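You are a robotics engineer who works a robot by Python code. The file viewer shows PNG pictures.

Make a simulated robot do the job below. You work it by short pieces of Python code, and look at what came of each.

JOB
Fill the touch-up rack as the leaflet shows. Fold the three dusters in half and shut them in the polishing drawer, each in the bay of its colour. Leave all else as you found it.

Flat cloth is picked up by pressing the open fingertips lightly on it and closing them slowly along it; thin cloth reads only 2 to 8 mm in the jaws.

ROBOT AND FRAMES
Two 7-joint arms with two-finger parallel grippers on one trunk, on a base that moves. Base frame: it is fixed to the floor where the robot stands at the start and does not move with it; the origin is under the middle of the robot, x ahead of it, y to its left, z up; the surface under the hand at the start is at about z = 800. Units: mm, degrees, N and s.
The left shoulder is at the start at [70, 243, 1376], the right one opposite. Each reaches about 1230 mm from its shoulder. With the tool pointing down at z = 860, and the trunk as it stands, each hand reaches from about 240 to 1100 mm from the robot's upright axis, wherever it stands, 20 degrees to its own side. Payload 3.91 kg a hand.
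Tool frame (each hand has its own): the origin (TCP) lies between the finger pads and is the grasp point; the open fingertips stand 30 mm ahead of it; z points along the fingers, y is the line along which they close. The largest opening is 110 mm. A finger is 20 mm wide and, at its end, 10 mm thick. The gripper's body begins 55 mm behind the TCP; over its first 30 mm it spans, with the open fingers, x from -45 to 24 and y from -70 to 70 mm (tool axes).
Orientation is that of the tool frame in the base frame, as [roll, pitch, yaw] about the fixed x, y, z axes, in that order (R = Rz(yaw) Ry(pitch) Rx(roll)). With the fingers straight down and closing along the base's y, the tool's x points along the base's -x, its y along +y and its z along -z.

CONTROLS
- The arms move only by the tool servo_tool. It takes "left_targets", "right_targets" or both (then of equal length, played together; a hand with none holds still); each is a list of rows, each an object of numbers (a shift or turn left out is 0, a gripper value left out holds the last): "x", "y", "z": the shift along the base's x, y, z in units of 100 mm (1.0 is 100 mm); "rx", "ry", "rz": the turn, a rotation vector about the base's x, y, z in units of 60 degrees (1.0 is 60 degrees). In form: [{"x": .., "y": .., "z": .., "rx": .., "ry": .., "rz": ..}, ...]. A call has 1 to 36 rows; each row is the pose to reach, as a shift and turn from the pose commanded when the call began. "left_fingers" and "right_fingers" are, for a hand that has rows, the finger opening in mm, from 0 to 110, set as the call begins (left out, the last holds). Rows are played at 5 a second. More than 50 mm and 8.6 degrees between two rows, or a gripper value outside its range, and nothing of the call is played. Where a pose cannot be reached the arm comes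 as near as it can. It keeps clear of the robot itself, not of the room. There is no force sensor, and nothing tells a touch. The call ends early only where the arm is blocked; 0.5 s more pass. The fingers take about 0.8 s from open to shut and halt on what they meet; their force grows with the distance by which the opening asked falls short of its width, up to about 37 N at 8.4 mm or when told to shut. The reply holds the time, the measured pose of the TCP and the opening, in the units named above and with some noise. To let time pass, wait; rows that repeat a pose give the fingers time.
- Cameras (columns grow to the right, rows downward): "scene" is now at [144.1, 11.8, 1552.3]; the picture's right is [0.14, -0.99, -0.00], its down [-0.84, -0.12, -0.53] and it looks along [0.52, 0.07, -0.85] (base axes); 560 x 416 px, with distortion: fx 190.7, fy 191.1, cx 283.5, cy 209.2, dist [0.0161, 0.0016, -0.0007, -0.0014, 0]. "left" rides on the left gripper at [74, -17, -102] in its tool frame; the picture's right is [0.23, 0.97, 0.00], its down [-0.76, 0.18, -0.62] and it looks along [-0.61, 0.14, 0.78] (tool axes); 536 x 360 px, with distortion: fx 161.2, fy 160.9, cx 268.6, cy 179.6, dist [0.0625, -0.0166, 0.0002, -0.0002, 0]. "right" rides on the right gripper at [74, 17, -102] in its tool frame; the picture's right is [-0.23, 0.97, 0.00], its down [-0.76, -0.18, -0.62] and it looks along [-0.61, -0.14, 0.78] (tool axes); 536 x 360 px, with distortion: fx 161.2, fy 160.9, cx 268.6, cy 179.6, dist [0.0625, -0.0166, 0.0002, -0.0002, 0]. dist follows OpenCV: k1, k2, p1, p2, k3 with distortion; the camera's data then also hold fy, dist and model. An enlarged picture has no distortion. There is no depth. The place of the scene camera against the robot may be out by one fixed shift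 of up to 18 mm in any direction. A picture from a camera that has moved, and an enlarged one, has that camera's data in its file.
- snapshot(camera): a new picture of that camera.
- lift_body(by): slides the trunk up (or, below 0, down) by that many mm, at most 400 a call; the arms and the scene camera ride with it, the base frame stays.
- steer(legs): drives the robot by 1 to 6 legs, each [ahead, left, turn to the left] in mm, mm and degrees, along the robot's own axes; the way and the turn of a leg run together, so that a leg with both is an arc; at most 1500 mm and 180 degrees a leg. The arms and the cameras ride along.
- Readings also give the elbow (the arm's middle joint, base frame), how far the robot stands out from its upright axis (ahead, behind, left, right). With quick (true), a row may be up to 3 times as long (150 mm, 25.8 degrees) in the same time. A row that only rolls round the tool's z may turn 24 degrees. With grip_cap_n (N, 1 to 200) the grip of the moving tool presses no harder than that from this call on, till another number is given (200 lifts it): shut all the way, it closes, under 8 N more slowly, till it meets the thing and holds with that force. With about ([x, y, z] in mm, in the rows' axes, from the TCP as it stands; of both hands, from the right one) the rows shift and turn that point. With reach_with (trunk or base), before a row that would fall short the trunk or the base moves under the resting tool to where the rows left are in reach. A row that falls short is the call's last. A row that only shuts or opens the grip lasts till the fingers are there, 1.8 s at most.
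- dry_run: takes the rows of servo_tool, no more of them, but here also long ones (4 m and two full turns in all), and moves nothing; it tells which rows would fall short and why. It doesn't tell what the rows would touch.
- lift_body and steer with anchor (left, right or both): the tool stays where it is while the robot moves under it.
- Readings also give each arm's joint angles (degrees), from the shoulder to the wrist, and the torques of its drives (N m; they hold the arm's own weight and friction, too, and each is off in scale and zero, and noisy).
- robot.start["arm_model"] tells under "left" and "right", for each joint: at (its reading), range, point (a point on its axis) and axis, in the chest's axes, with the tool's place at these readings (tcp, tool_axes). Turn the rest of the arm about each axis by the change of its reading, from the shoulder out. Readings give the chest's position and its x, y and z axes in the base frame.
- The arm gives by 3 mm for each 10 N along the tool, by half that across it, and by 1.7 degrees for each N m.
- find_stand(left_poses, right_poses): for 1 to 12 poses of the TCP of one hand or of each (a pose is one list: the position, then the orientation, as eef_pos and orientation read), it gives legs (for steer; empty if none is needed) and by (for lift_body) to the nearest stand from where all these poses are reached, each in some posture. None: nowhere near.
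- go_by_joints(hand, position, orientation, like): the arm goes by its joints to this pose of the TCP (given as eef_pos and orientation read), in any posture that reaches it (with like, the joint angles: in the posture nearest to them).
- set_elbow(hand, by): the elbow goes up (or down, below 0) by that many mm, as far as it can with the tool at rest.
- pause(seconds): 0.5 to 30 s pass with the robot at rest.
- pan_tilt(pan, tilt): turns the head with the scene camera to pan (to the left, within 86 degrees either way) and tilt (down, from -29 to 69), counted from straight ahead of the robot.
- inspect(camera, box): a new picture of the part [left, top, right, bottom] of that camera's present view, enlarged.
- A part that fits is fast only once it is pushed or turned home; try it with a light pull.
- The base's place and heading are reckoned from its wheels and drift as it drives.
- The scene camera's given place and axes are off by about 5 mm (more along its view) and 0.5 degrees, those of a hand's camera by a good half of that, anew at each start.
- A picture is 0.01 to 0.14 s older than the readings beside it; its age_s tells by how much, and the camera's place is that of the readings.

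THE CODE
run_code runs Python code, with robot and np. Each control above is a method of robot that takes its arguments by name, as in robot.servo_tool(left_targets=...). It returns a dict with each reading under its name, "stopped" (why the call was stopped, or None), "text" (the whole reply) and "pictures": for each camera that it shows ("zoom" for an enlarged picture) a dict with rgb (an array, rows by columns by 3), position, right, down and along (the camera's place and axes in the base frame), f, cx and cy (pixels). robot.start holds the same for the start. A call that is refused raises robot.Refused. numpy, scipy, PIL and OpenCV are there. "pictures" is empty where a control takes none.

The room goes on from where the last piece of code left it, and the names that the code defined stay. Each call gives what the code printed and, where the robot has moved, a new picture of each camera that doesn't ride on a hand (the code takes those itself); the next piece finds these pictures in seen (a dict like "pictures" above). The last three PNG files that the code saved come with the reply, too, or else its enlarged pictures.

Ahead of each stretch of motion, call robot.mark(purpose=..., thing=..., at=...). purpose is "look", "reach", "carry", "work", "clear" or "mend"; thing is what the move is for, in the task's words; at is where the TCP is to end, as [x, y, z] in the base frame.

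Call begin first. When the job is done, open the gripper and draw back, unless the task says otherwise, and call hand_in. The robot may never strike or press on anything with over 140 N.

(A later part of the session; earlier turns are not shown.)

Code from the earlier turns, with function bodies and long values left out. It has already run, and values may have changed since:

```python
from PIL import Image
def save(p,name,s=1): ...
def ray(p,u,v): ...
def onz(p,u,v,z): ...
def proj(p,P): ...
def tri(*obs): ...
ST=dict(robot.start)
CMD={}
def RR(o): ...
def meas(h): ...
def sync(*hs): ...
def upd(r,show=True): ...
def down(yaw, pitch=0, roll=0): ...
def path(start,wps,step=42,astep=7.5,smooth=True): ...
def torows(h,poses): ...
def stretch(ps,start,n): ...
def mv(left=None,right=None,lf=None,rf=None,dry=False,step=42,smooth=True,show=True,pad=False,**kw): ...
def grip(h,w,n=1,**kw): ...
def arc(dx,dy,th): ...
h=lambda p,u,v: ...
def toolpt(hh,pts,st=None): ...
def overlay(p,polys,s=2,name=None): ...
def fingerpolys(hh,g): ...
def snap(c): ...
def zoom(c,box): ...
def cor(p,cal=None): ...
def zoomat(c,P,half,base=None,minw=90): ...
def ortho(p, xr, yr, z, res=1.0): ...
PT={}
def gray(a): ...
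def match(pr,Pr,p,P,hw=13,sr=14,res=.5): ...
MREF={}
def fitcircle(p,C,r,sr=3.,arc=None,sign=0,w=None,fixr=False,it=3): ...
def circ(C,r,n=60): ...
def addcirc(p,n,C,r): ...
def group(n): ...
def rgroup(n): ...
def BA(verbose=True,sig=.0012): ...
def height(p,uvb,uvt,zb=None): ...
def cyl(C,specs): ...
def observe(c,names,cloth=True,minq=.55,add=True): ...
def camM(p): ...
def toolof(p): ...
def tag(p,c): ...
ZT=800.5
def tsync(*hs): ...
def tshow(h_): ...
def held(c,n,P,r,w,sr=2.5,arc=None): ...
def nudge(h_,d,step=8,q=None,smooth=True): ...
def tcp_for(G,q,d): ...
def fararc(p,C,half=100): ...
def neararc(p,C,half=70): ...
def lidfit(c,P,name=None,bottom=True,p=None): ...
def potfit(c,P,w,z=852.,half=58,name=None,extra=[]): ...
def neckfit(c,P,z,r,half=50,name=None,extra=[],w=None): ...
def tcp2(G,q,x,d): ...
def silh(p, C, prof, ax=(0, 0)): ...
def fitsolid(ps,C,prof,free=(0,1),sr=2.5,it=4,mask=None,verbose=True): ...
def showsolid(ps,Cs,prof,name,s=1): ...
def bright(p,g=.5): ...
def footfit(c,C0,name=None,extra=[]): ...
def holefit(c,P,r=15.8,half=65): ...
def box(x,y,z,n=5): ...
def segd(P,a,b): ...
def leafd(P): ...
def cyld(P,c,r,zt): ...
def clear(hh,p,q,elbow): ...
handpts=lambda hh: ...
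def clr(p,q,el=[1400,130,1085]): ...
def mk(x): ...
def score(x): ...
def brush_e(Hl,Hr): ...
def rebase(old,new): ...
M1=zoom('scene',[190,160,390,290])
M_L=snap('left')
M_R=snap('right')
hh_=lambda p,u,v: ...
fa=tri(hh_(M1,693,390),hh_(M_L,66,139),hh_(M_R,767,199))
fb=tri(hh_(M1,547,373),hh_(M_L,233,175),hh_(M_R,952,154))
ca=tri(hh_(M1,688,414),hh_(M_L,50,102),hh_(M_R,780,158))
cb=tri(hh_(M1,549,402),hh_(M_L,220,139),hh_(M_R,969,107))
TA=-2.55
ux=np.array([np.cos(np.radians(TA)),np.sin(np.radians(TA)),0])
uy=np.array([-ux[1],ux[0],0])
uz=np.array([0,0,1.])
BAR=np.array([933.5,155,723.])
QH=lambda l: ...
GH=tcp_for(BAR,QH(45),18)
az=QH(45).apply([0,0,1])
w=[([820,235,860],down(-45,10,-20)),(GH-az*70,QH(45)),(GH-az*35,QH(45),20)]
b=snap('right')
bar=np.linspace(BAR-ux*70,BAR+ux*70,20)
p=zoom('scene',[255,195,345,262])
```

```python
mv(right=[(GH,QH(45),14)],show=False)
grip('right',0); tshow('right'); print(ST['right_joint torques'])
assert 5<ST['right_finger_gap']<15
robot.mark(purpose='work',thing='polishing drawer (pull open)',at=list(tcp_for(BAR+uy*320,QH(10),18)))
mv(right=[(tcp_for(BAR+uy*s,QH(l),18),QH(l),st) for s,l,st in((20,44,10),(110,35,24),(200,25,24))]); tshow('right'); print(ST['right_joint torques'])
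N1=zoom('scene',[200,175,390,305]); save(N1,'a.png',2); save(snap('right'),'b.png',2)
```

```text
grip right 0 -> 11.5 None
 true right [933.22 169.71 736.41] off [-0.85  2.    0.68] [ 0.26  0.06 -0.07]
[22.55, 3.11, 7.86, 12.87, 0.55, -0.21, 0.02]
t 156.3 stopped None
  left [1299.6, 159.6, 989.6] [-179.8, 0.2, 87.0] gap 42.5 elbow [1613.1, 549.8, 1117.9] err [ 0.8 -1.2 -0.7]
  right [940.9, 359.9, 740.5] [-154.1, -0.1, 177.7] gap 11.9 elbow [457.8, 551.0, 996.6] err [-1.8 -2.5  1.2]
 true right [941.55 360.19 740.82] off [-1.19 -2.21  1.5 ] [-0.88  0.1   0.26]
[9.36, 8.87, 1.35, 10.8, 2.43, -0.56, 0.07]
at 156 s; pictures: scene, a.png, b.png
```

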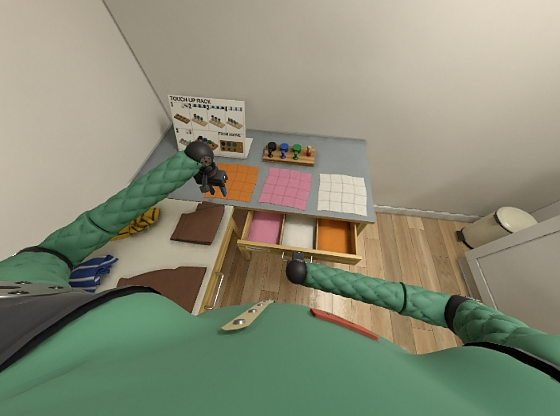

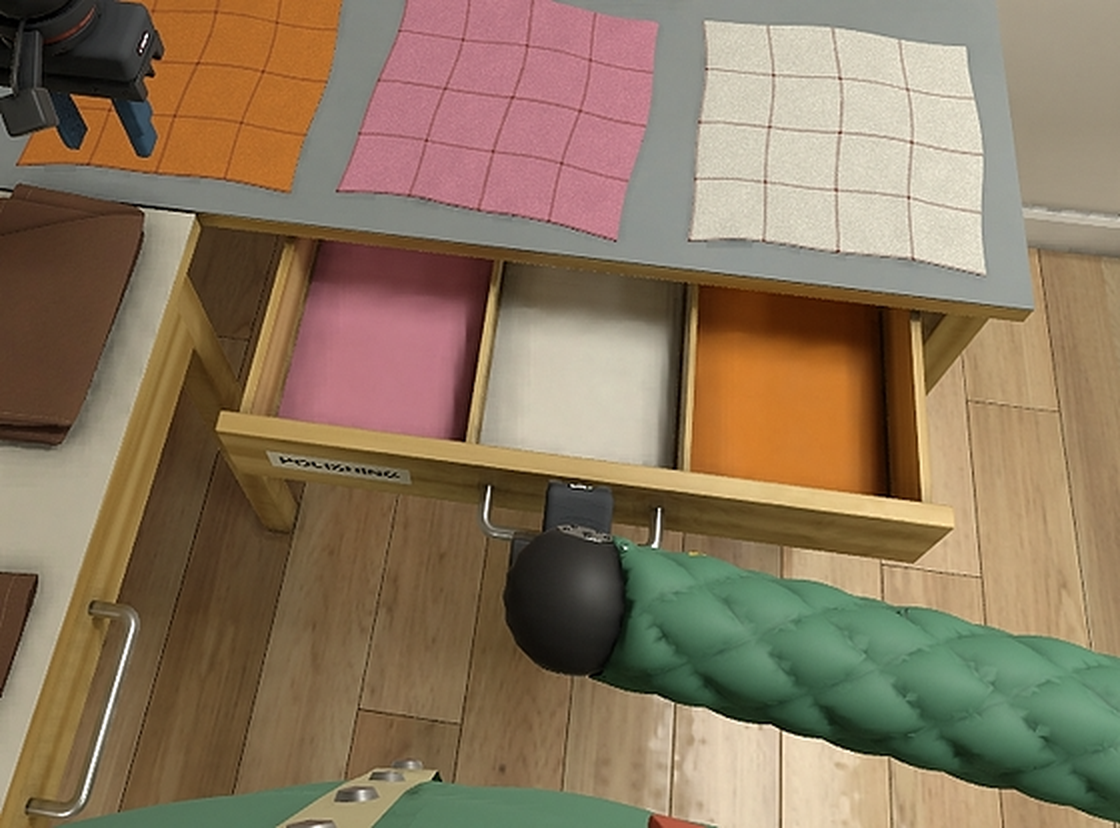

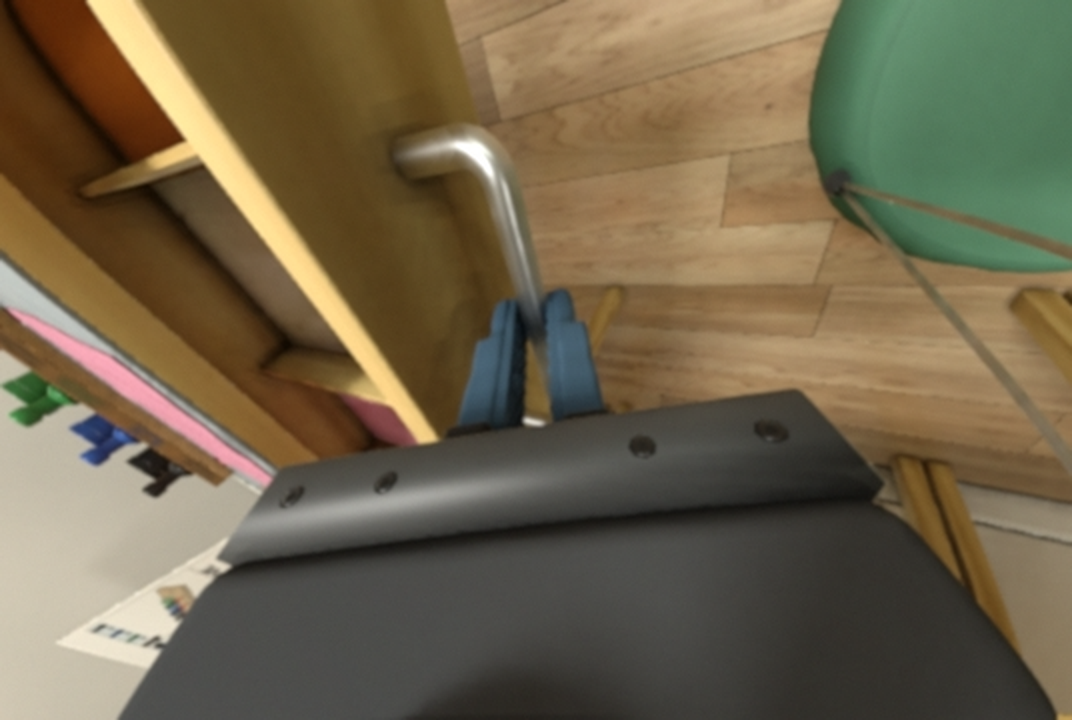

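```python
O_=np.array([933.5,155,0.])
def tb(P): P=np.asarray(P,float); return np.array([(P-O_)@ux,(P-O_)@uy,P[2]])   # table frame: origin at the shut handle
def tw(u,v,z): return O_+u*ux+v*uy+z*uz
b=snap('right'); bl=snap('left'); save(bl,'a.png',2)
print('divider front top',tri(hh_(N1,683,471),hh_(b,196,153)))
def onu(p,u,v,U):
    o,d=ray(cor(p),u/2,v/2); return o+d*(U-(o-O_)@ux)/(d@ux)
for z_ in(730,745):
    print(z_,[tb(onz(cor(N1),u/2,v/2,z_)) for u,v in((683,471),(470,442))])
for U in(-85,-90): print('divider back',tb(onu(b,85,193,U)),'front',tb(onu(b,196,153,U)))
print('2nd divider back',tb(onu(b,268,368,88)))
print('front panel top',[tb(onz(cor(N1),u/2,v/2,770)) for u,v in((221,409),(217,430),(951,507),(954,527))])
print('floor',[tb(onz(cor(N1),u/2,v/2,688)) for u,v in((279,416),(888,494),(480,443),(675,467))])
print('sides',[tb(onz(cor(N1),u/2,v/2,760)) for u,v in((240,410),(252,412),(920,502),(932,503))])
print('table edge',tb(onz(cor(N1),1032/2,309/2,ZT)),tb(onz(cor(N1),200/2,214/2,ZT)))
```

```text
divider front top (array([858. , 303.3, 772.1]), [0.0, 0.0])
730 [array([-87.2, 128.6, 730. ]), array([ 90.1, 127.1, 730. ])]
745 [array([-85.3, 134.4, 745. ]), array([ 89. , 132.9, 745. ])]
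divider back [-85.    6.5 763.2] front [-85.   95.5 751. ]
divider back [ -90.  -120.4  733.6] front [-90.   12.3 715.5]
2nd divider back [  88.  -166.2  718.9]
front panel top [array([291.3, 141.5, 770. ]), array([289.8, 159.6, 770. ]), array([-288.5,  145.3,  770. ]), array([-289.5,  161. ,  770. ])]
floor [array([264.4, 109.4, 688. ]), array([-266.3,  109.6,  688. ]), array([ 84.4, 110.6, 688. ]), array([-85.4, 109.8, 688. ])]
sides [array([278.8, 136.4, 760. ]), array([268.6, 136.8, 760. ]), array([-268.4,  140.7,  760. ]), array([-277.7,  140.2,  760. ])]
table edge [-356.4  -21.7  800.5] [347.  -21.  800.5]
at 156 s; pictures: a.png
```

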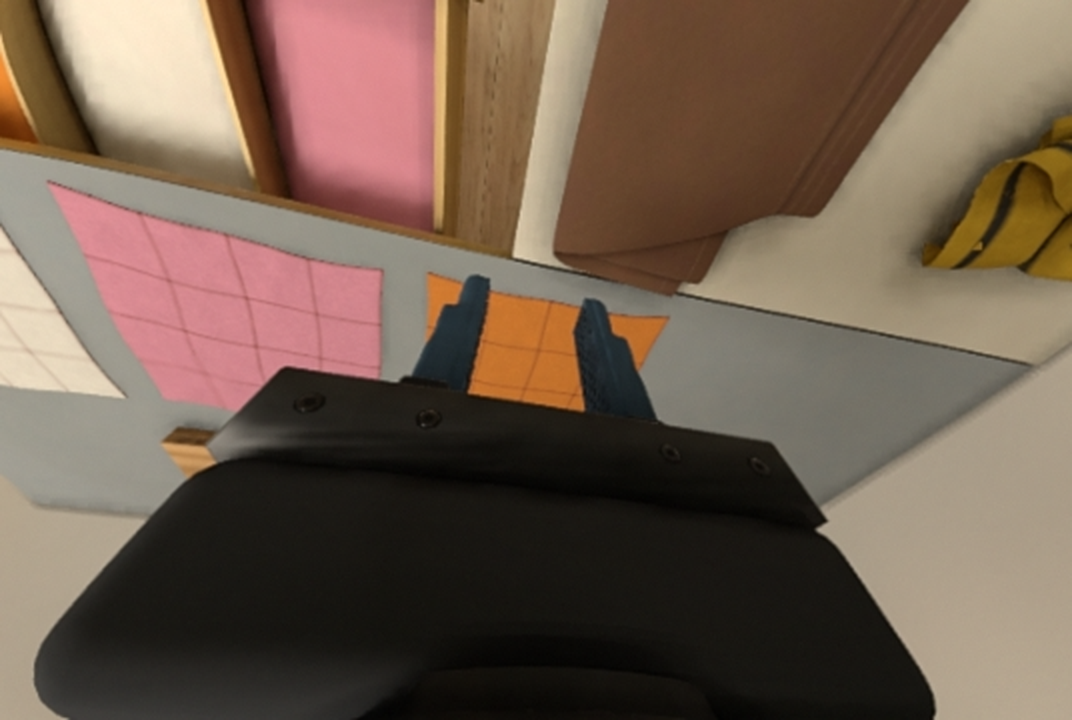

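```python
for s,l in((235,21),(252,19),(268,17),(284,15),(300,13),(315,11)):
    mv(right=[(tcp_for(BAR+uy*s,QH(l),18),QH(l),14)],smooth=False,show=False); t,q=toolof(snap('right')); off=(t-CMD['right'][0])@uy
    print(s,'off',round(off,1),'gap',ST['right_finger_gap'],ST['right_joint torques'],np.degrees((q*CMD['right'][1].inv()).as_rotvec()))
    if off<-4.5 or ST['right_finger_gap']>13.5: break
N2=zoom('scene',[200,185,390,315]); save(N2,'a.png',2); save(snap('right'),'b.png',2)
```

```text
235 off -0.5 gap 11.9 [7.39, 9.9, 1.08, 11.33, 2.17, -1.76, 0.29] [-0.6  0.   0.2]
252 off -1.4 gap 11.9 [8.97, 7.88, 1.51, 11.57, 1.97, -0.85, 0.24] [-0.6  0.   0.2]
268 off 0.5 gap 11.9 [8.92, 8.59, 2.44, 13.05, 1.63, -0.86, 0.22] [-0.2 -0.1  0.4]
284 off 0.1 gap 11.9 [8.2, 7.34, 1.67, 13.27, 1.95, -0.69, 0.07] [-0.8  0.2  0.2]
300 off -0.6 gap 11.9 [7.45, 8.8, 1.3, 11.77, 1.88, -1.17, 0.23] [-0.4  0.1  0.1]
315 off -12.3 gap 11.9 [-15.18, 7.84, -15.74, 16.12, 7.79, -1.79, 0.23] [-2.   0.1  0.2]
at 161 s; pictures: scene, a.png, b.png
```

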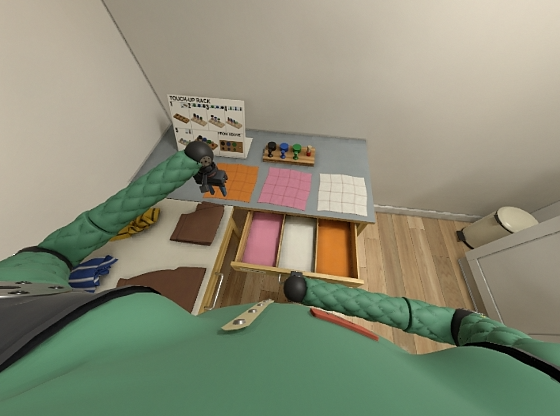

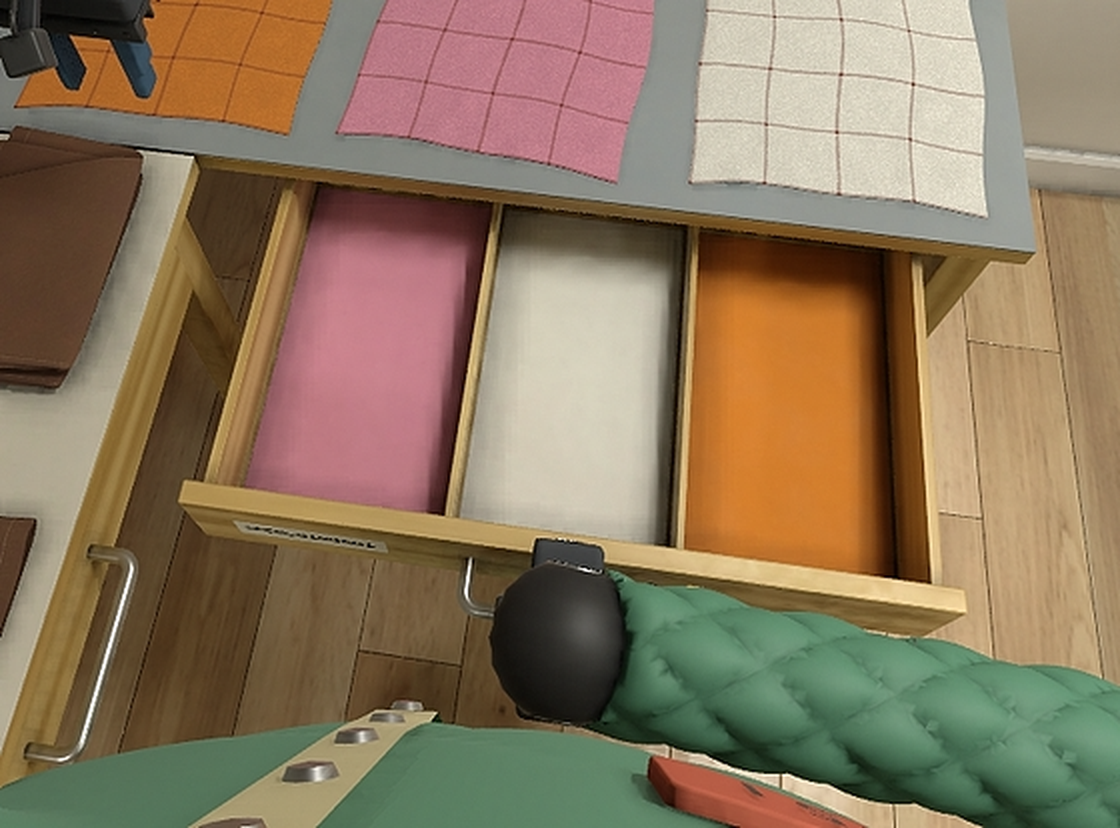

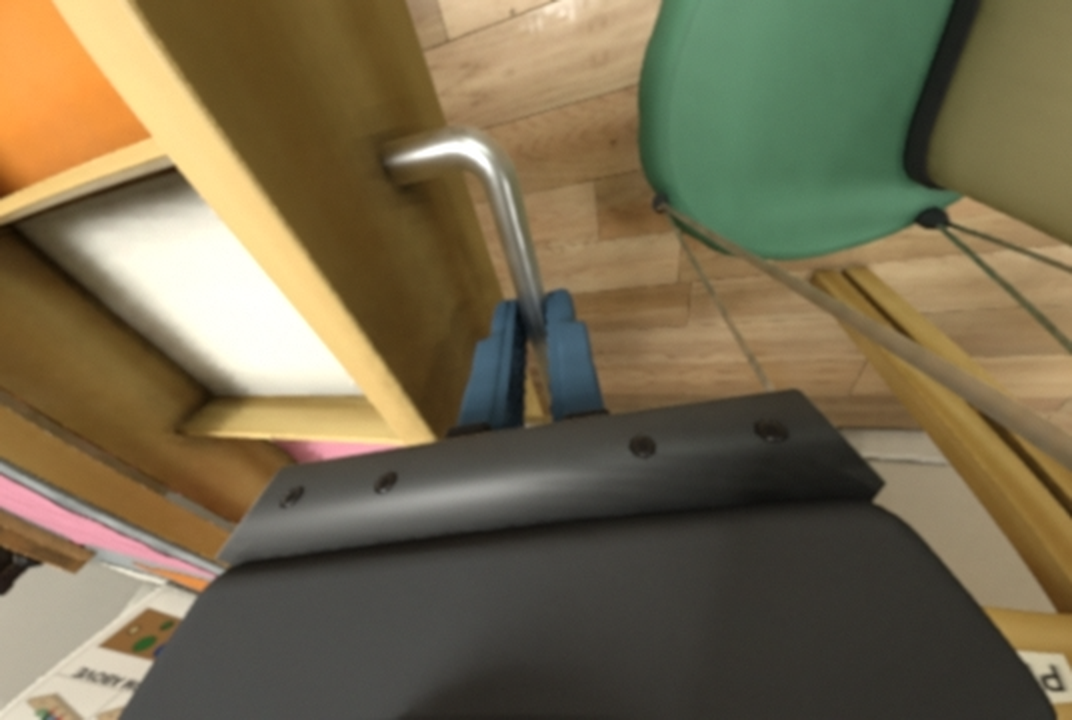

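```python
b=snap('right'); bl=snap('left')
zr=zoom('right',[0,90,200,230]); save(zr,'a.png',2)
zl_=zoom('left',[0,0,260,175]); save(zl_,'b.png',2)
DS={n:zoomat('scene',P,135) for n,P in dict(white=[724,-14,802],pink=[1017,-31,802],orange=[1323,-45,802]).items()}
im=np.hstack([ortho(DS[n],(x-160,x+160),(-200,140),802.) for n,x in (('orange',1330),('pink',1020),('white',720))]); Image.fromarray(im).save('c.png')
for n in('white','pink','orange'): print(n,[(k[len(n):],tuple(np.round(PT[k][:2]).astype(int).tolist())) for k in MREF if k.startswith(n)])
```

```text
white [('0', (778, -81)), ('1', (716, -83)), ('2', (654, -74)), ('3', (784, -19)), ('4', (721, -18)), ('5', (657, -13)), ('6', (791, 42)), ('7', (728, 45)), ('8', (666, 48)), ('9', (841, -143)), ('10', (593, -131)), ('11', (609, 121)), ('12', (857, 108)), ('13', (718, -145)), ('14', (780, -143)), ('15', (655, -135))]
pink [('0', (1070, -100)), ('1', (1009, -96)), ('2', (949, -84)), ('3', (1081, -38)), ('4', (1018, -33)), ('5', (956, -24)), ('6', (1092, 23)), ('7', (1031, 29)), ('8', (969, 37)), ('9', (1131, -165)), ('10', (885, -136)), ('11', (917, 114)), ('12', (1163, 85))]
orange [('0', (1314, -113)), ('1', (1251, -107)), ('2', (1254, -43)), ('3', (1325, 16)), ('4', (1386, 15)), ('5', (1195, -163)), ('6', (1204, 90)), ('7', (1451, 81)), ('8', (1263, 81)), ('9', (1326, 78)), ('10', (1388, 74))]
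at 161 s; pictures: a.png, b.png, c.png
```

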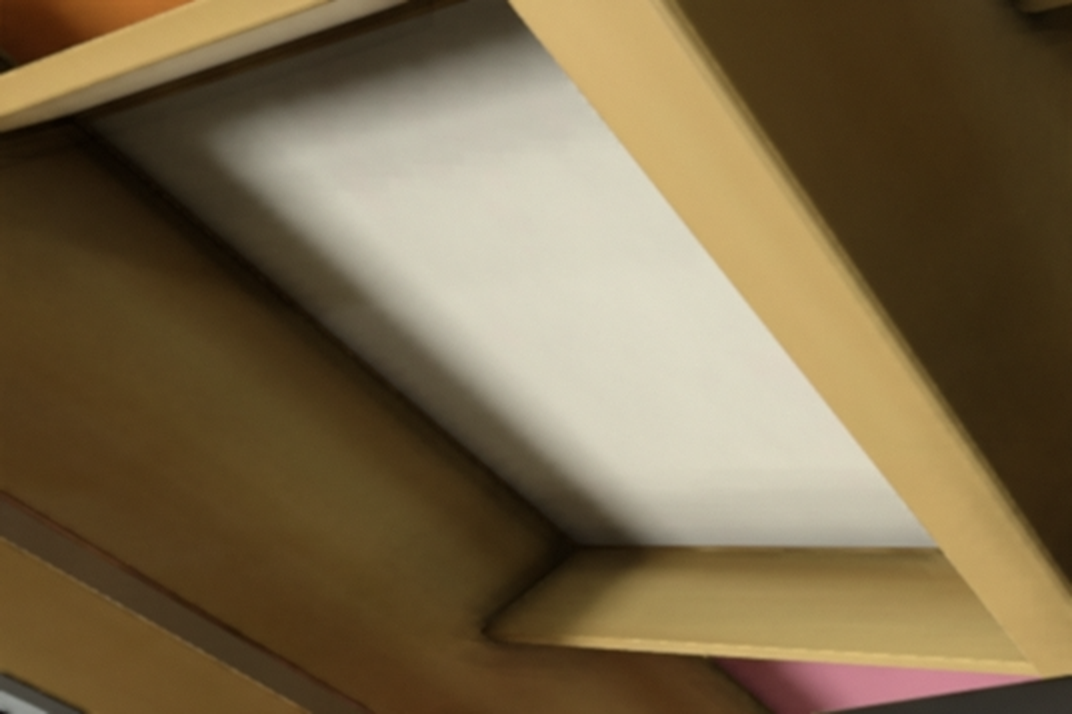

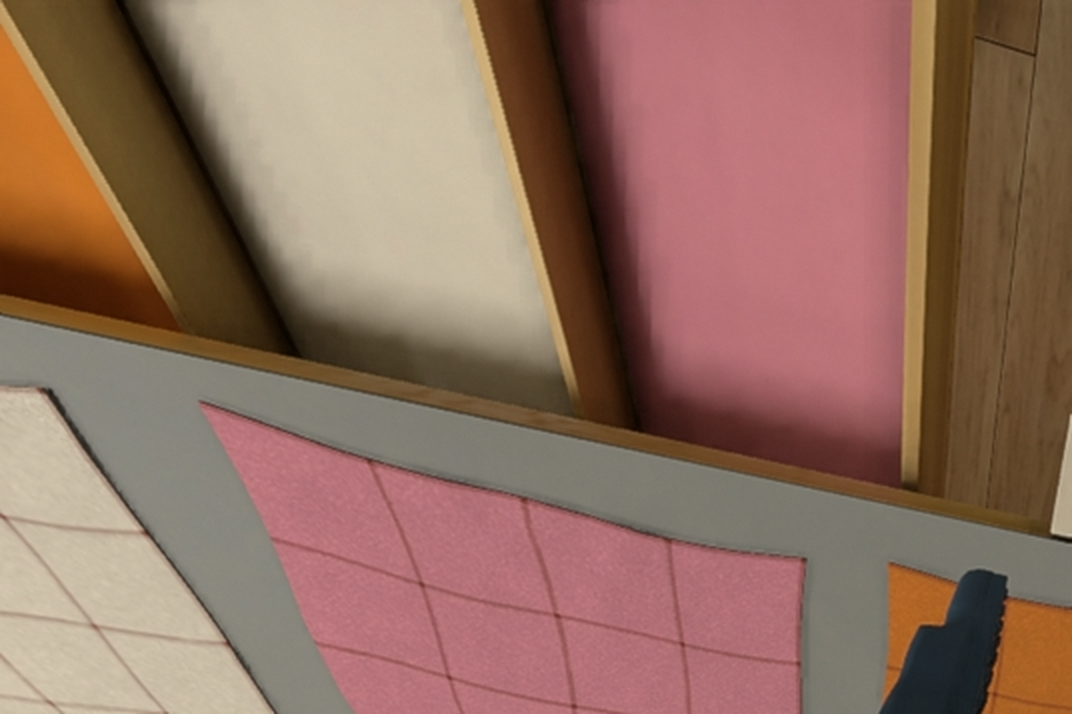

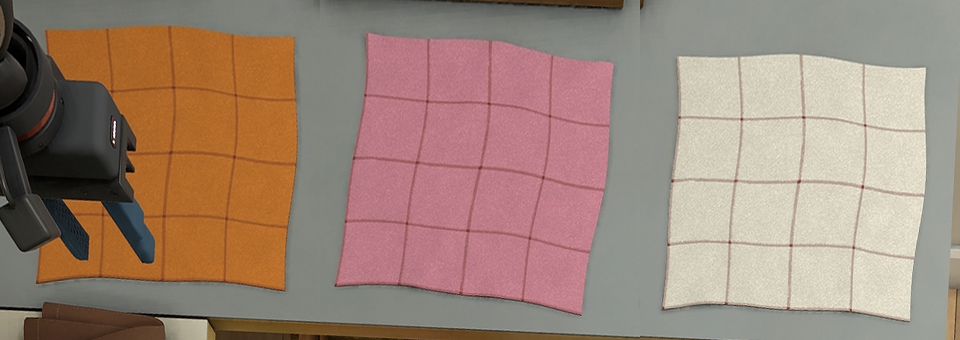

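```python
def line_uz(*obs):
    A=[];B=[]
    for p,u,v in obs:
        o,d=ray(cor(p),u/2,v/2); o=tb(o); d2=np.array([d@ux,d[2]]); n=np.array([-d2[1],d2[0]])/np.linalg.norm(d2); A.append(n);B.append(n@o[[0,2]])
    return np.linalg.lstsq(np.array(A),np.array(B),rcond=None)[0]
print('left divider top',line_uz((N2,474,360),(zl_,519,200)))
print('right divider top',line_uz((N2,686,390),(zl_,115,200)))
print('left side top',line_uz((N2,252,330),(zl_,919,200)))
print('floor at left divider (white side / pink side)',line_uz((N2,484,360),(zr,760,547)))
for z_ in(680,685,690,695): print(z_,'foot of left divider, pink side',tb(onz(cor(zl_),588/2,200/2,z_))[0],'foot of right divider, white side',tb(onz(cor(zl_),215/2,200/2,z_))[0],'foot of left side',tb(onz(cor(N2),281/2,330/2,z_))[0],'back corner',tb(onz(cor(zr),572/2,546/2,z_)))
print('front panel inner top',[tb(onz(cor(N2),u/2,v/2,770)) for u,v in((184,480),(963,591))])
print('back wall top',tb(onz(cor(N2),600/2,213/2,760)))
```

```text
left divider top [ 90.3 722.6]
right divider top [-89.2 723.2]
left side top [275.2 753. ]
floor at left divider (white side / pink side) [ 84.4 682.5]
680 foot of left divider, pink side 94.69163017204919 foot of right divider, white side -90.69506768710788 foot of left side 270.3320498930058 back corner [ 86.4 -79.  680. ]
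685 foot of left divider, pink side 97.77831101156322 foot of right divider, white side -85.37177204726551 foot of left side 269.0228600408569 back corner [ 81.2 -65.4 685. ]
690 foot of left divider, pink side 100.86499185107725 foot of right divider, white side -80.04847640742325 foot of left side 267.7136701887082 back corner [ 76.1 -51.9 690. ]
695 foot of left divider, pink side 103.95167269059128 foot of right divider, white side -74.72518076758088 foot of left side 266.40448033655935 back corner [ 70.9 -38.3 695. ]
front panel inner top [array([291.2, 246.2, 770. ]), array([-287.9,  249.4,  770. ])]
back wall top [ -2.5 -34.6 760. ]
at 161 s; pictures: none, as the robot has not moved
```

```python
def pair(c,psi,s=200,lr=0,ll=0):
    # c: midpoint of the two fingertips; psi: direction from the right hand to the left; hands face each other
    e=np.array([np.cos(np.radians(psi)),np.sin(np.radians(psi)),0]); c=np.array(c,float)
    qr=down(psi,lr); ql=down(psi+180,ll)
    return (tcp_for(c+e*s/2,ql,30),ql),(tcp_for(c-e*s/2,qr,30),qr)
def pairpath(keys,step=35,astep=6.5):
    # keys: (c,psi,s,lr,ll[,step]); gives matched waypoint lists for both hands
    L_=[];R_=[]; X=[np.r_[k[0],k[1:5]] for k in keys]; out=[X[0]]
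    for a,b_,k in zip(X[:-1],X[1:],keys[1:]):
        st=k[5] if len(k)>5 else step; d=np.linalg.norm(b_[:3]-a[:3])+abs(np.radians(b_[3]-a[3]))*a[4]/2*.7
        n=max(1,int(np.ceil(max(d/st,abs(b_[3]-a[3])/astep)))); out+=[a+(b_-a)*i/n for i in range(1,n+1)]
    o=np.array([out[0]]+out+[out[-1]]); o=np.vstack([.2*o[:-2]+.6*o[1:-1]+.2*o[2:],out[-1]])
    for x in o:
        l,r=pair(x[:3],*x[3:]); L_.append(l+(1e3,)); R_.append(r+(1e3,))
    return L_,R_
cP=np.array([1021.3,-27.8,0]); psiP=-7.
hl,hr=pair(cP+[0,0,835],psiP,201)
p0=CMD['right'][0]; az=CMD['right'][1].apply([0,0,1])
wr=[(p0-uy*16-az*60,QH(11),25),(tw(-8,200,880),down(-4)),(hr[0]+[0,30,40],hr[1]),hr+(20,)]
wl_=[(hl[0]+[20,25,50],hl[1]),hl+(20,)]
keys=[(cP+[0,0,835],psiP,201,0,0),(cP+[0,0,950],psiP,201,0,0),(tw(70,108,930),TA+90,200,-10,0),(tw(70,106,800),TA+90,200,-10,0),(tw(222,106,688),TA+90,200,-10,0)]
L_,R_=pairpath(keys)
def drypair(Ls,Rs):
    n=len(Ls); idx=sorted(set(np.linspace(0,n-1,min(n,36)).round().astype(int)))
    print(n,robot.dry_run(left_targets=torows('left',[Ls[i][:2] for i in idx]),right_targets=torows('right',[Rs[i][:2] for i in idx]))['text'])
a=path(CMD['left'],wl_); b_=path(CMD['right'],wr); n=max(len(a),len(b_)); a=stretch(a,CMD['left'],n); b_=stretch(b_,CMD['right'],n)
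drypair(a[::2]+L_[::2]+L_[-1:],b_[::2]+R_[::2]+R_[-1:]); print(n,len(L_),ST['left_joint angles'],ST['right_joint angles'])
```

```text
28 every row is in reach
21 31 [13.5, 52.5, -27.2, 120.3, 53.3, -99.6, 40.3] [15.9, 32.5, -85.8, 118.6, 4.7, -86.1, -4.4]
at 161 s; pictures: scene
```

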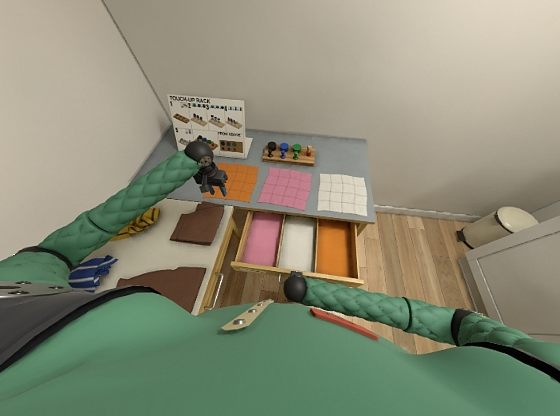

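```python
robot.mark(purpose='clear',thing='polishing drawer handle',at=list(p0-uy*16-az*60))
mv(right=[(tcp_for(BAR+uy*299,QH(11),18),QH(11),16)],smooth=False,show=False)
grip('right',30)
robot.mark(purpose='reach',thing='pink duster',at=list(pair(cP+[0,0,801],psiP,201)[1][0]))
mv(left=wl_,right=wr,lf=50); tshow('left'); tshow('right')
bl=snap('left');br=snap('right')
def tipmarks(c,psi,s,z=802.):
    e=np.array([np.cos(np.radians(psi)),np.sin(np.radians(psi)),0]); c=np.array([c[0],c[1],z]); return [(np.linspace(c-e*125,c+e*125,20),'blue'),(c+e*s/2,'red'),(c-e*s/2,'red')]
overlay(cor(bl),tipmarks(cP,psiP,201),2,'a.png'); overlay(cor(br),tipmarks(cP,psiP,201),2,'b.png')
save(zoom('scene',[200,140,390,290]),'c.png',2)
```

```text
grip right 30 -> 29.8 None
t 167.1 stopped None
  left [1121.2, -41.8, 863.9] [179.8, 0.2, -6.8] gap 50.5 elbow [1451.2, 342.7, 1100.6] err [ 0.1 -1.8 -1.1]
  right [920.3, -13.5, 863.3] [179.9, -0.3, 173.3] gap 29.8 elbow [556.0, 342.4, 1081.2] err [-1.2  2.1 -1.7]
 true left [1123.17  -41.74  865.02] off [ 2.12 -1.69  0.02] [-0.13  0.15  0.31]
 true right [920.46 -13.92 863.55] off [-1.09  1.63 -1.45] [0.11 0.24 0.19]
at 167 s; pictures: scene, a.png, b.png, c.png
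```

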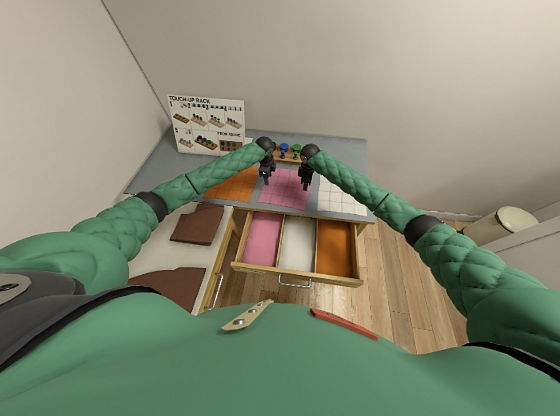

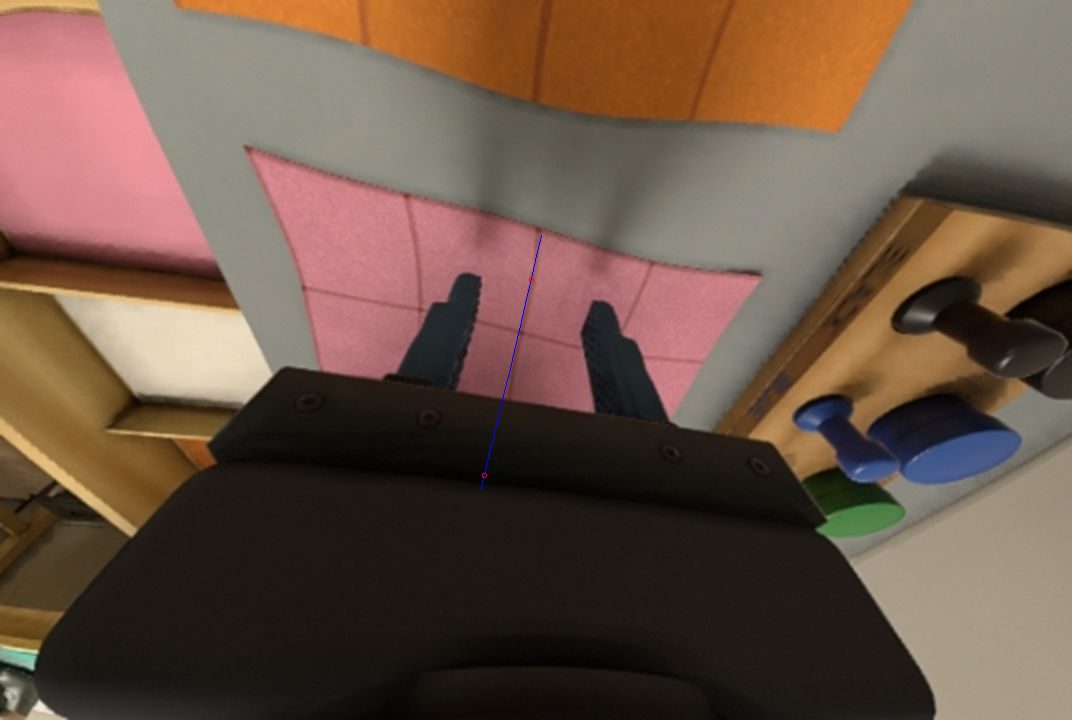

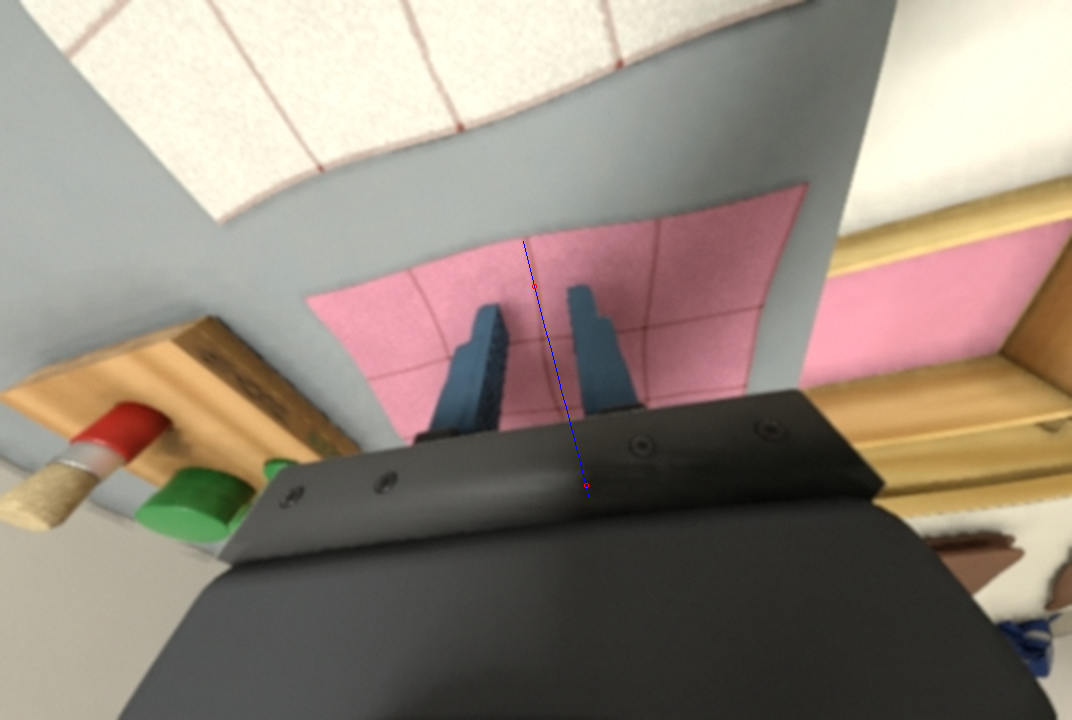

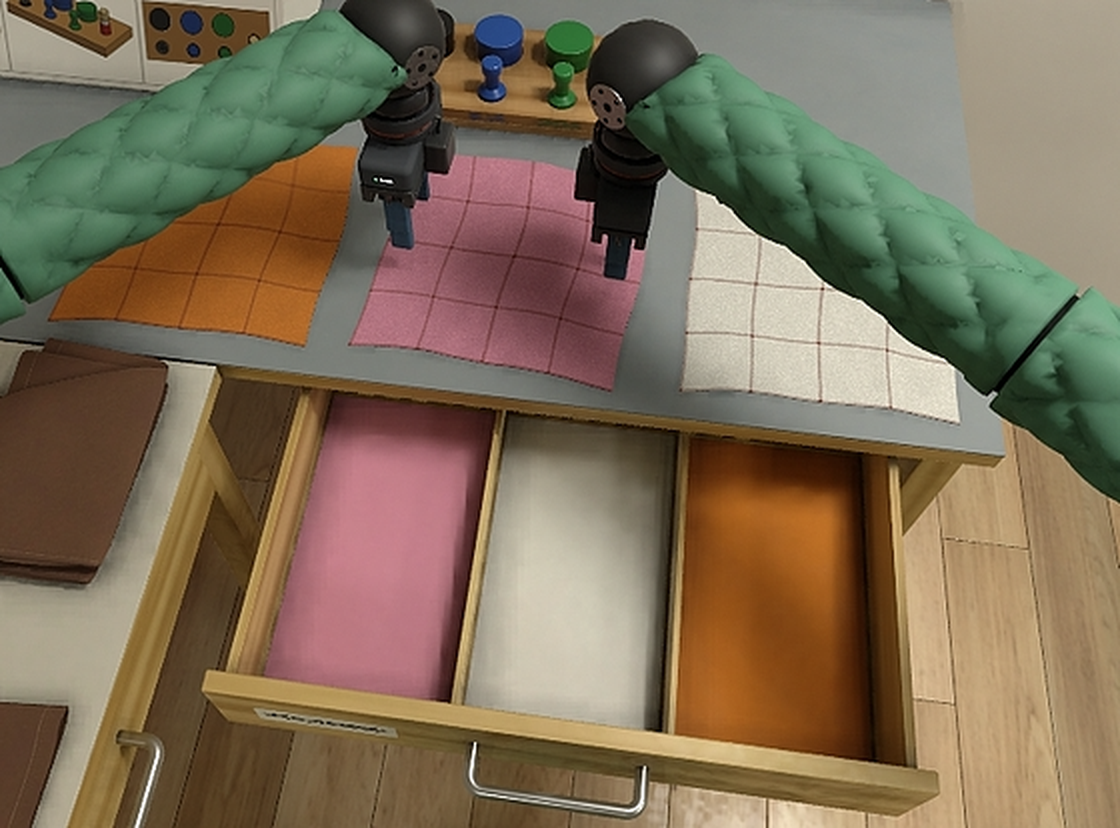

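```python
CMD['left']=(CMD['left'][0]+[1.5,-1.2,0],CMD['left'][1]); CMD['right']=(CMD['right'][0]+[-1,1.3,-1],CMD['right'][1])
print(ST['left_joint torques'],ST['right_joint torques'])
l1,r1=pair(cP+[0,0,808],psiP,201); l0,r0=pair(cP+[0,0,800],psiP,201)
mv(left=[l1+(14,),l0+(4,)],right=[r1+(14,),r0+(4,)],lf=50,rf=50,show=False); tshow('left'); tshow('right')
print(ST['left_joint torques'],ST['right_joint torques'])
def two(name,boxl=[170,90,370,225],boxr=[170,90,370,225]):
    a=zoom('left',boxl); b=zoom('right',boxr); Image.fromarray(np.hstack([a['rgb'],b['rgb']]).astype('uint8')).save(name); return a,b
two('a.png');
```

```text
[38.27, 7.02, 15.04, 6.81, -0.39, 0.35, -0.21] [42.27, -1.4, 12.91, 11.5, 0.52, -0.12, 0.01]
 true left [1120.28  -40.41  831.61] off [-0.77 -0.36  1.61] [-0.17  0.14  0.23]
 true right [921.   -16.41 831.29] off [-0.55 -0.86  1.29] [-0.03  0.34  0.25]
[34.83, 7.37, 13.47, 4.74, -0.47, 0.24, -0.33] [37.93, -2.93, 9.94, 10.51, 1.05, -0.28, 0.07]
at 169 s; pictures: scene, a.png
```

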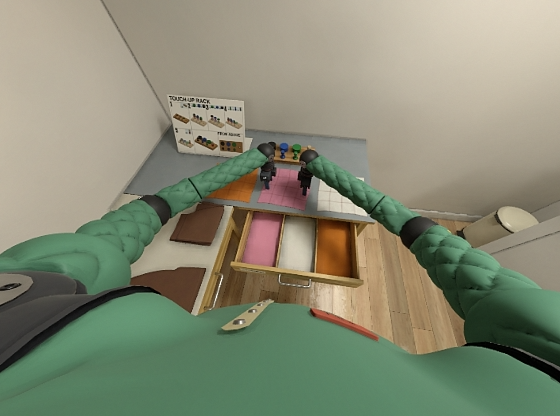

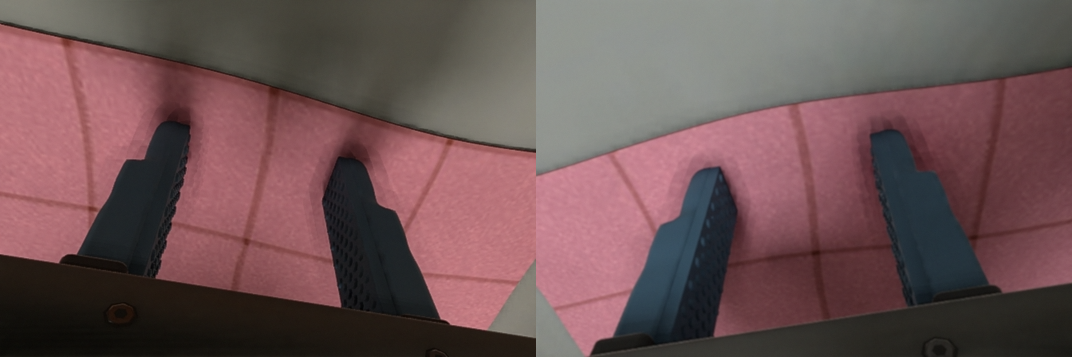

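```python
def grip2(w,n=1,**kw):
    r=robot.servo_tool(left_targets=[dict(x=0)]*n,right_targets=[dict(x=0)]*n,left_fingers=w,right_fingers=w,**kw); upd(r,False); print('grip',w,'->',r['left_finger_gap'],r['right_finger_gap'],r['stopped'],r['t']); return r
robot.mark(purpose='work',thing='pink duster (pinch its middle line)',at=list(r0[0]))
grip2(0,grip_cap_n=7); tshow('left'); tshow('right')
two('a.png'); save(zoom('scene',[245,160,335,225]),'b.png',2)
```

```text
grip 0 -> 2.5 2.3 None 172.3
 true left [1119.77  -39.24  832.08] off [-1.28  0.8   2.08] [0.   0.13 0.04]
 true right [921.26 -16.61 831.69] off [-0.29 -1.06  1.69] [0.34 0.13 0.19]
at 172 s; pictures: scene, a.png, b.png
```

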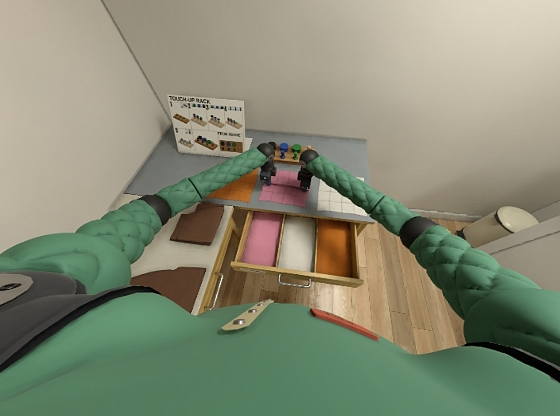

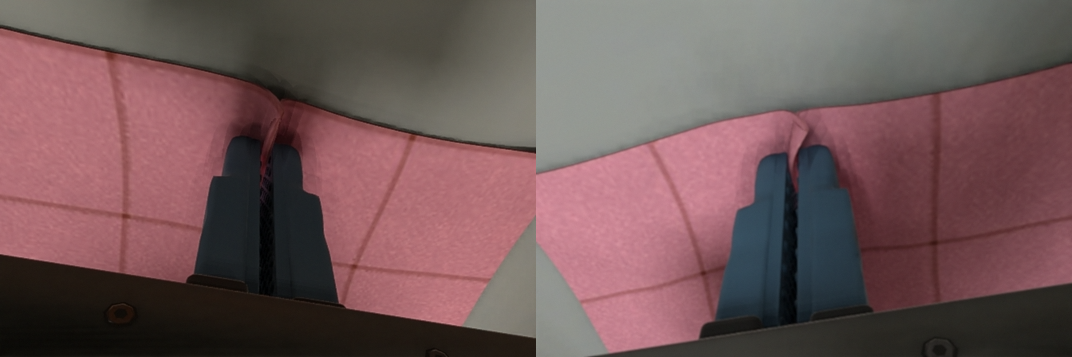

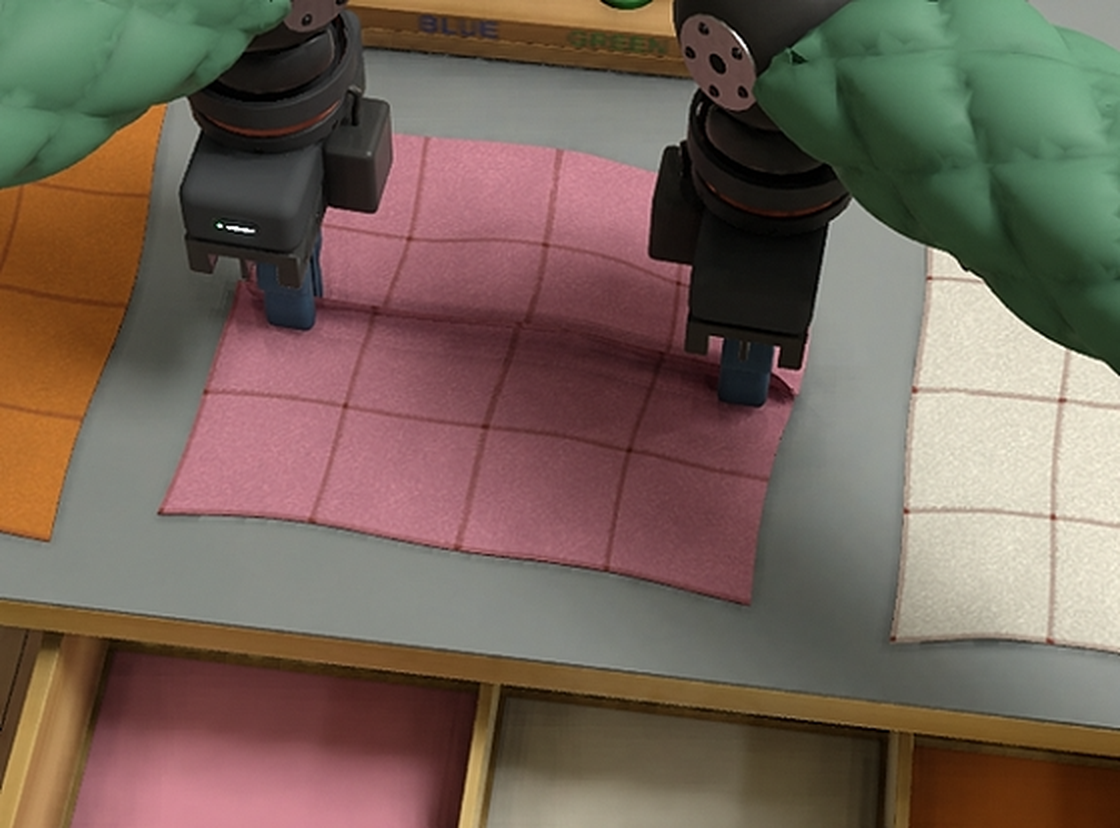

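```python
def mvpair(keys,step=35,**kw):
    L_,R_=pairpath(keys,step); print(len(L_),'rows'); return mv(left=L_,right=R_,smooth=False,**kw)
robot.mark(purpose='work',thing='pink duster (fold in half)',at=list(pair(cP+[0,0,945],psiP,201)[1][0]))
mvpair([(cP+[0,0,800],psiP,201,0,0),(cP+[0,0,815],psiP,201,0,0,8),(cP+[0,0,945],psiP,201,0,0,24)],grip_cap_n=20,lf=0,rf=0)
two('a.png',[130,60,400,240],[130,60,400,240]); p=zoom('scene',[240,150,340,225]); save(p,'b.png',2)
```

```text
10 rows
t 174.7 stopped None
  left [1120.0, -39.9, 973.4] [179.9, 0.2, -6.9] gap 2.5 elbow [1469.6, 330.7, 1134.2] err [-1.1  0.1 -1.6]
  right [919.7, -15.6, 975.0] [179.9, -0.2, 173.3] gap 2.2 elbow [542.5, 318.3, 1114.1] err [-1.8 -0.   0. ]
at 175 s; pictures: scene, a.png, b.png
```

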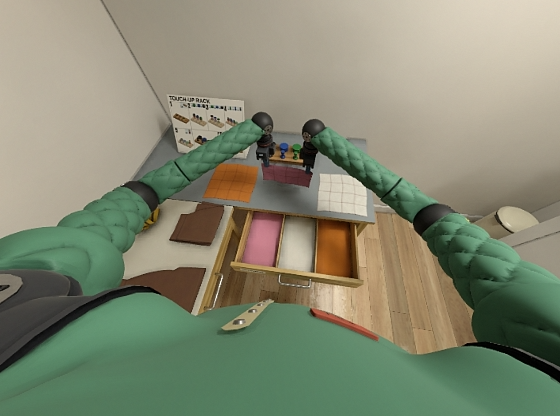

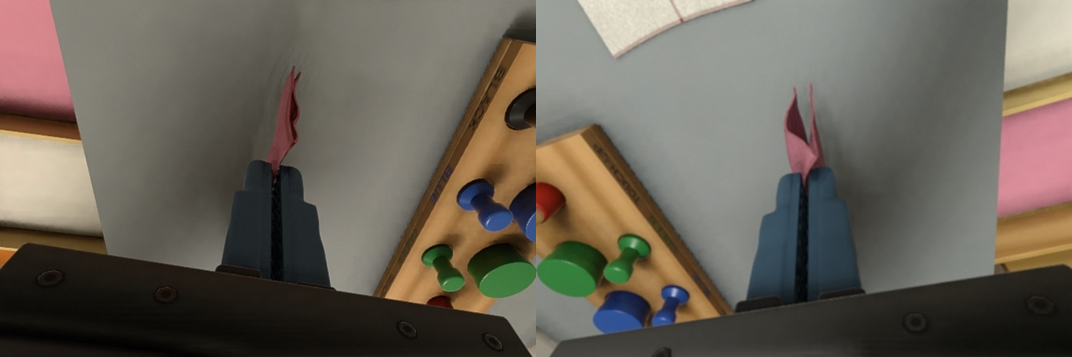

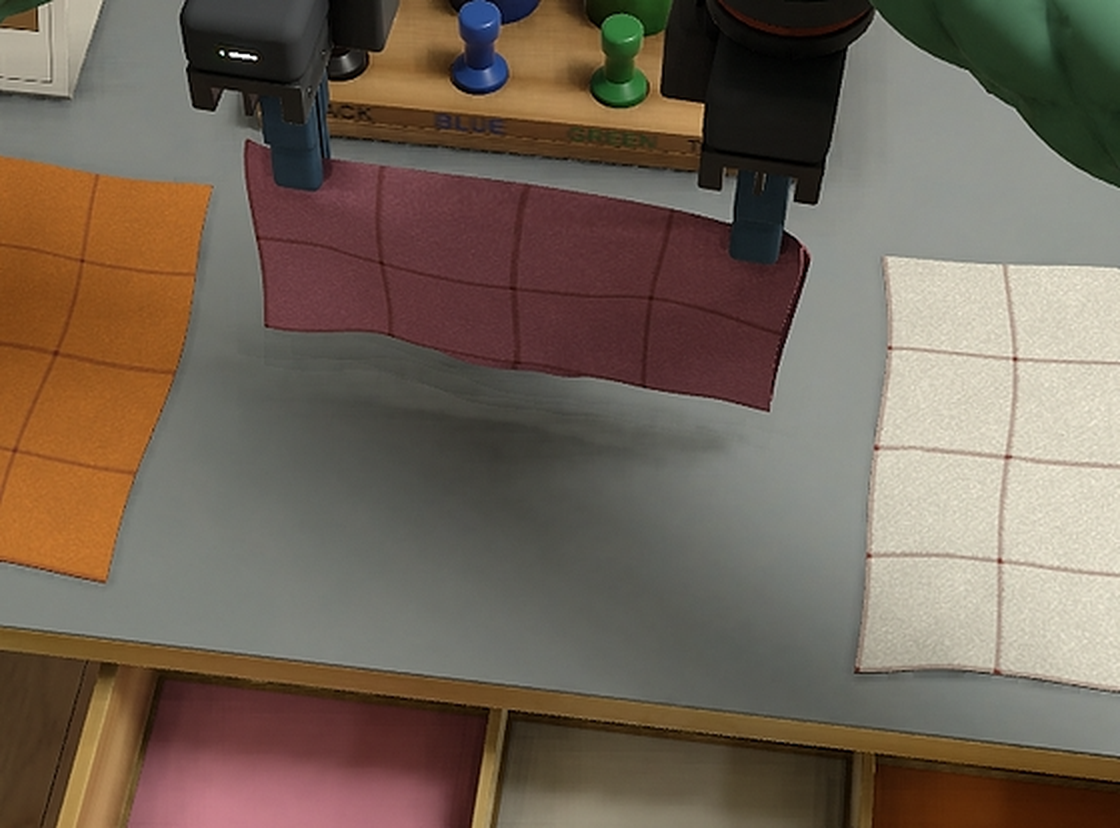

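```python
e_=np.array([np.cos(np.radians(psiP)),np.sin(np.radians(psiP)),0]); n_=np.array([-e_[1],e_[0],0])
def onplane(p,u,v,P0,n):
    o,d=ray(cor(p),u/2,v/2); return o+d*((P0-o)@n)/(d@n)
for uv in((266,327),(517,368),(770,410),(246,140),(527,184),(808,248)):
    X=onplane(p,*uv,cP,n_); print(round((X-cP)@e_),round(X[2]))
PS=TA+90
robot.mark(purpose='carry',thing='pink duster',at=list(pair(tw(222,106,690),PS,200,-7,0)[0][0]))
mvpair([(cP+[0,0,945],psiP,201,0,0),(tw(60,112,940),PS,200,-7,0,30),(tw(58,111,815),PS,200,-7,0,24)])
tshow('left');tshow('right')
two('a.png',[130,60,400,240],[130,60,400,240]); p=zoom('scene',[220,180,380,300]); save(p,'b.png',2)
```

```text
126 832
2 833
-120 833
123 957
-1 957
-124 945
23 rows
t 180.5 stopped None
  left [1000.4, 364.5, 844.6] [-179.9, -0.3, 87.2] gap 2.4 elbow [1488.1, 467.6, 1037.7] err [-0.4  1.3 -0.4]
  right [989.9, 166.8, 846.2] [180.0, -6.7, -92.6] gap 2.2 elbow [515.4, 332.8, 1110.0] err [-2.2 -0.3  1.4]
 true left [1001.08  363.78  844.75] off [ 0.25  0.57 -0.25] [ 0.39  0.2  -0.21]
 true right [991.58 167.36 845.47] off [-0.52  0.3   0.69] [ 0.29  0.06 -0.2 ]
at 181 s; pictures: scene, a.png, b.png
```

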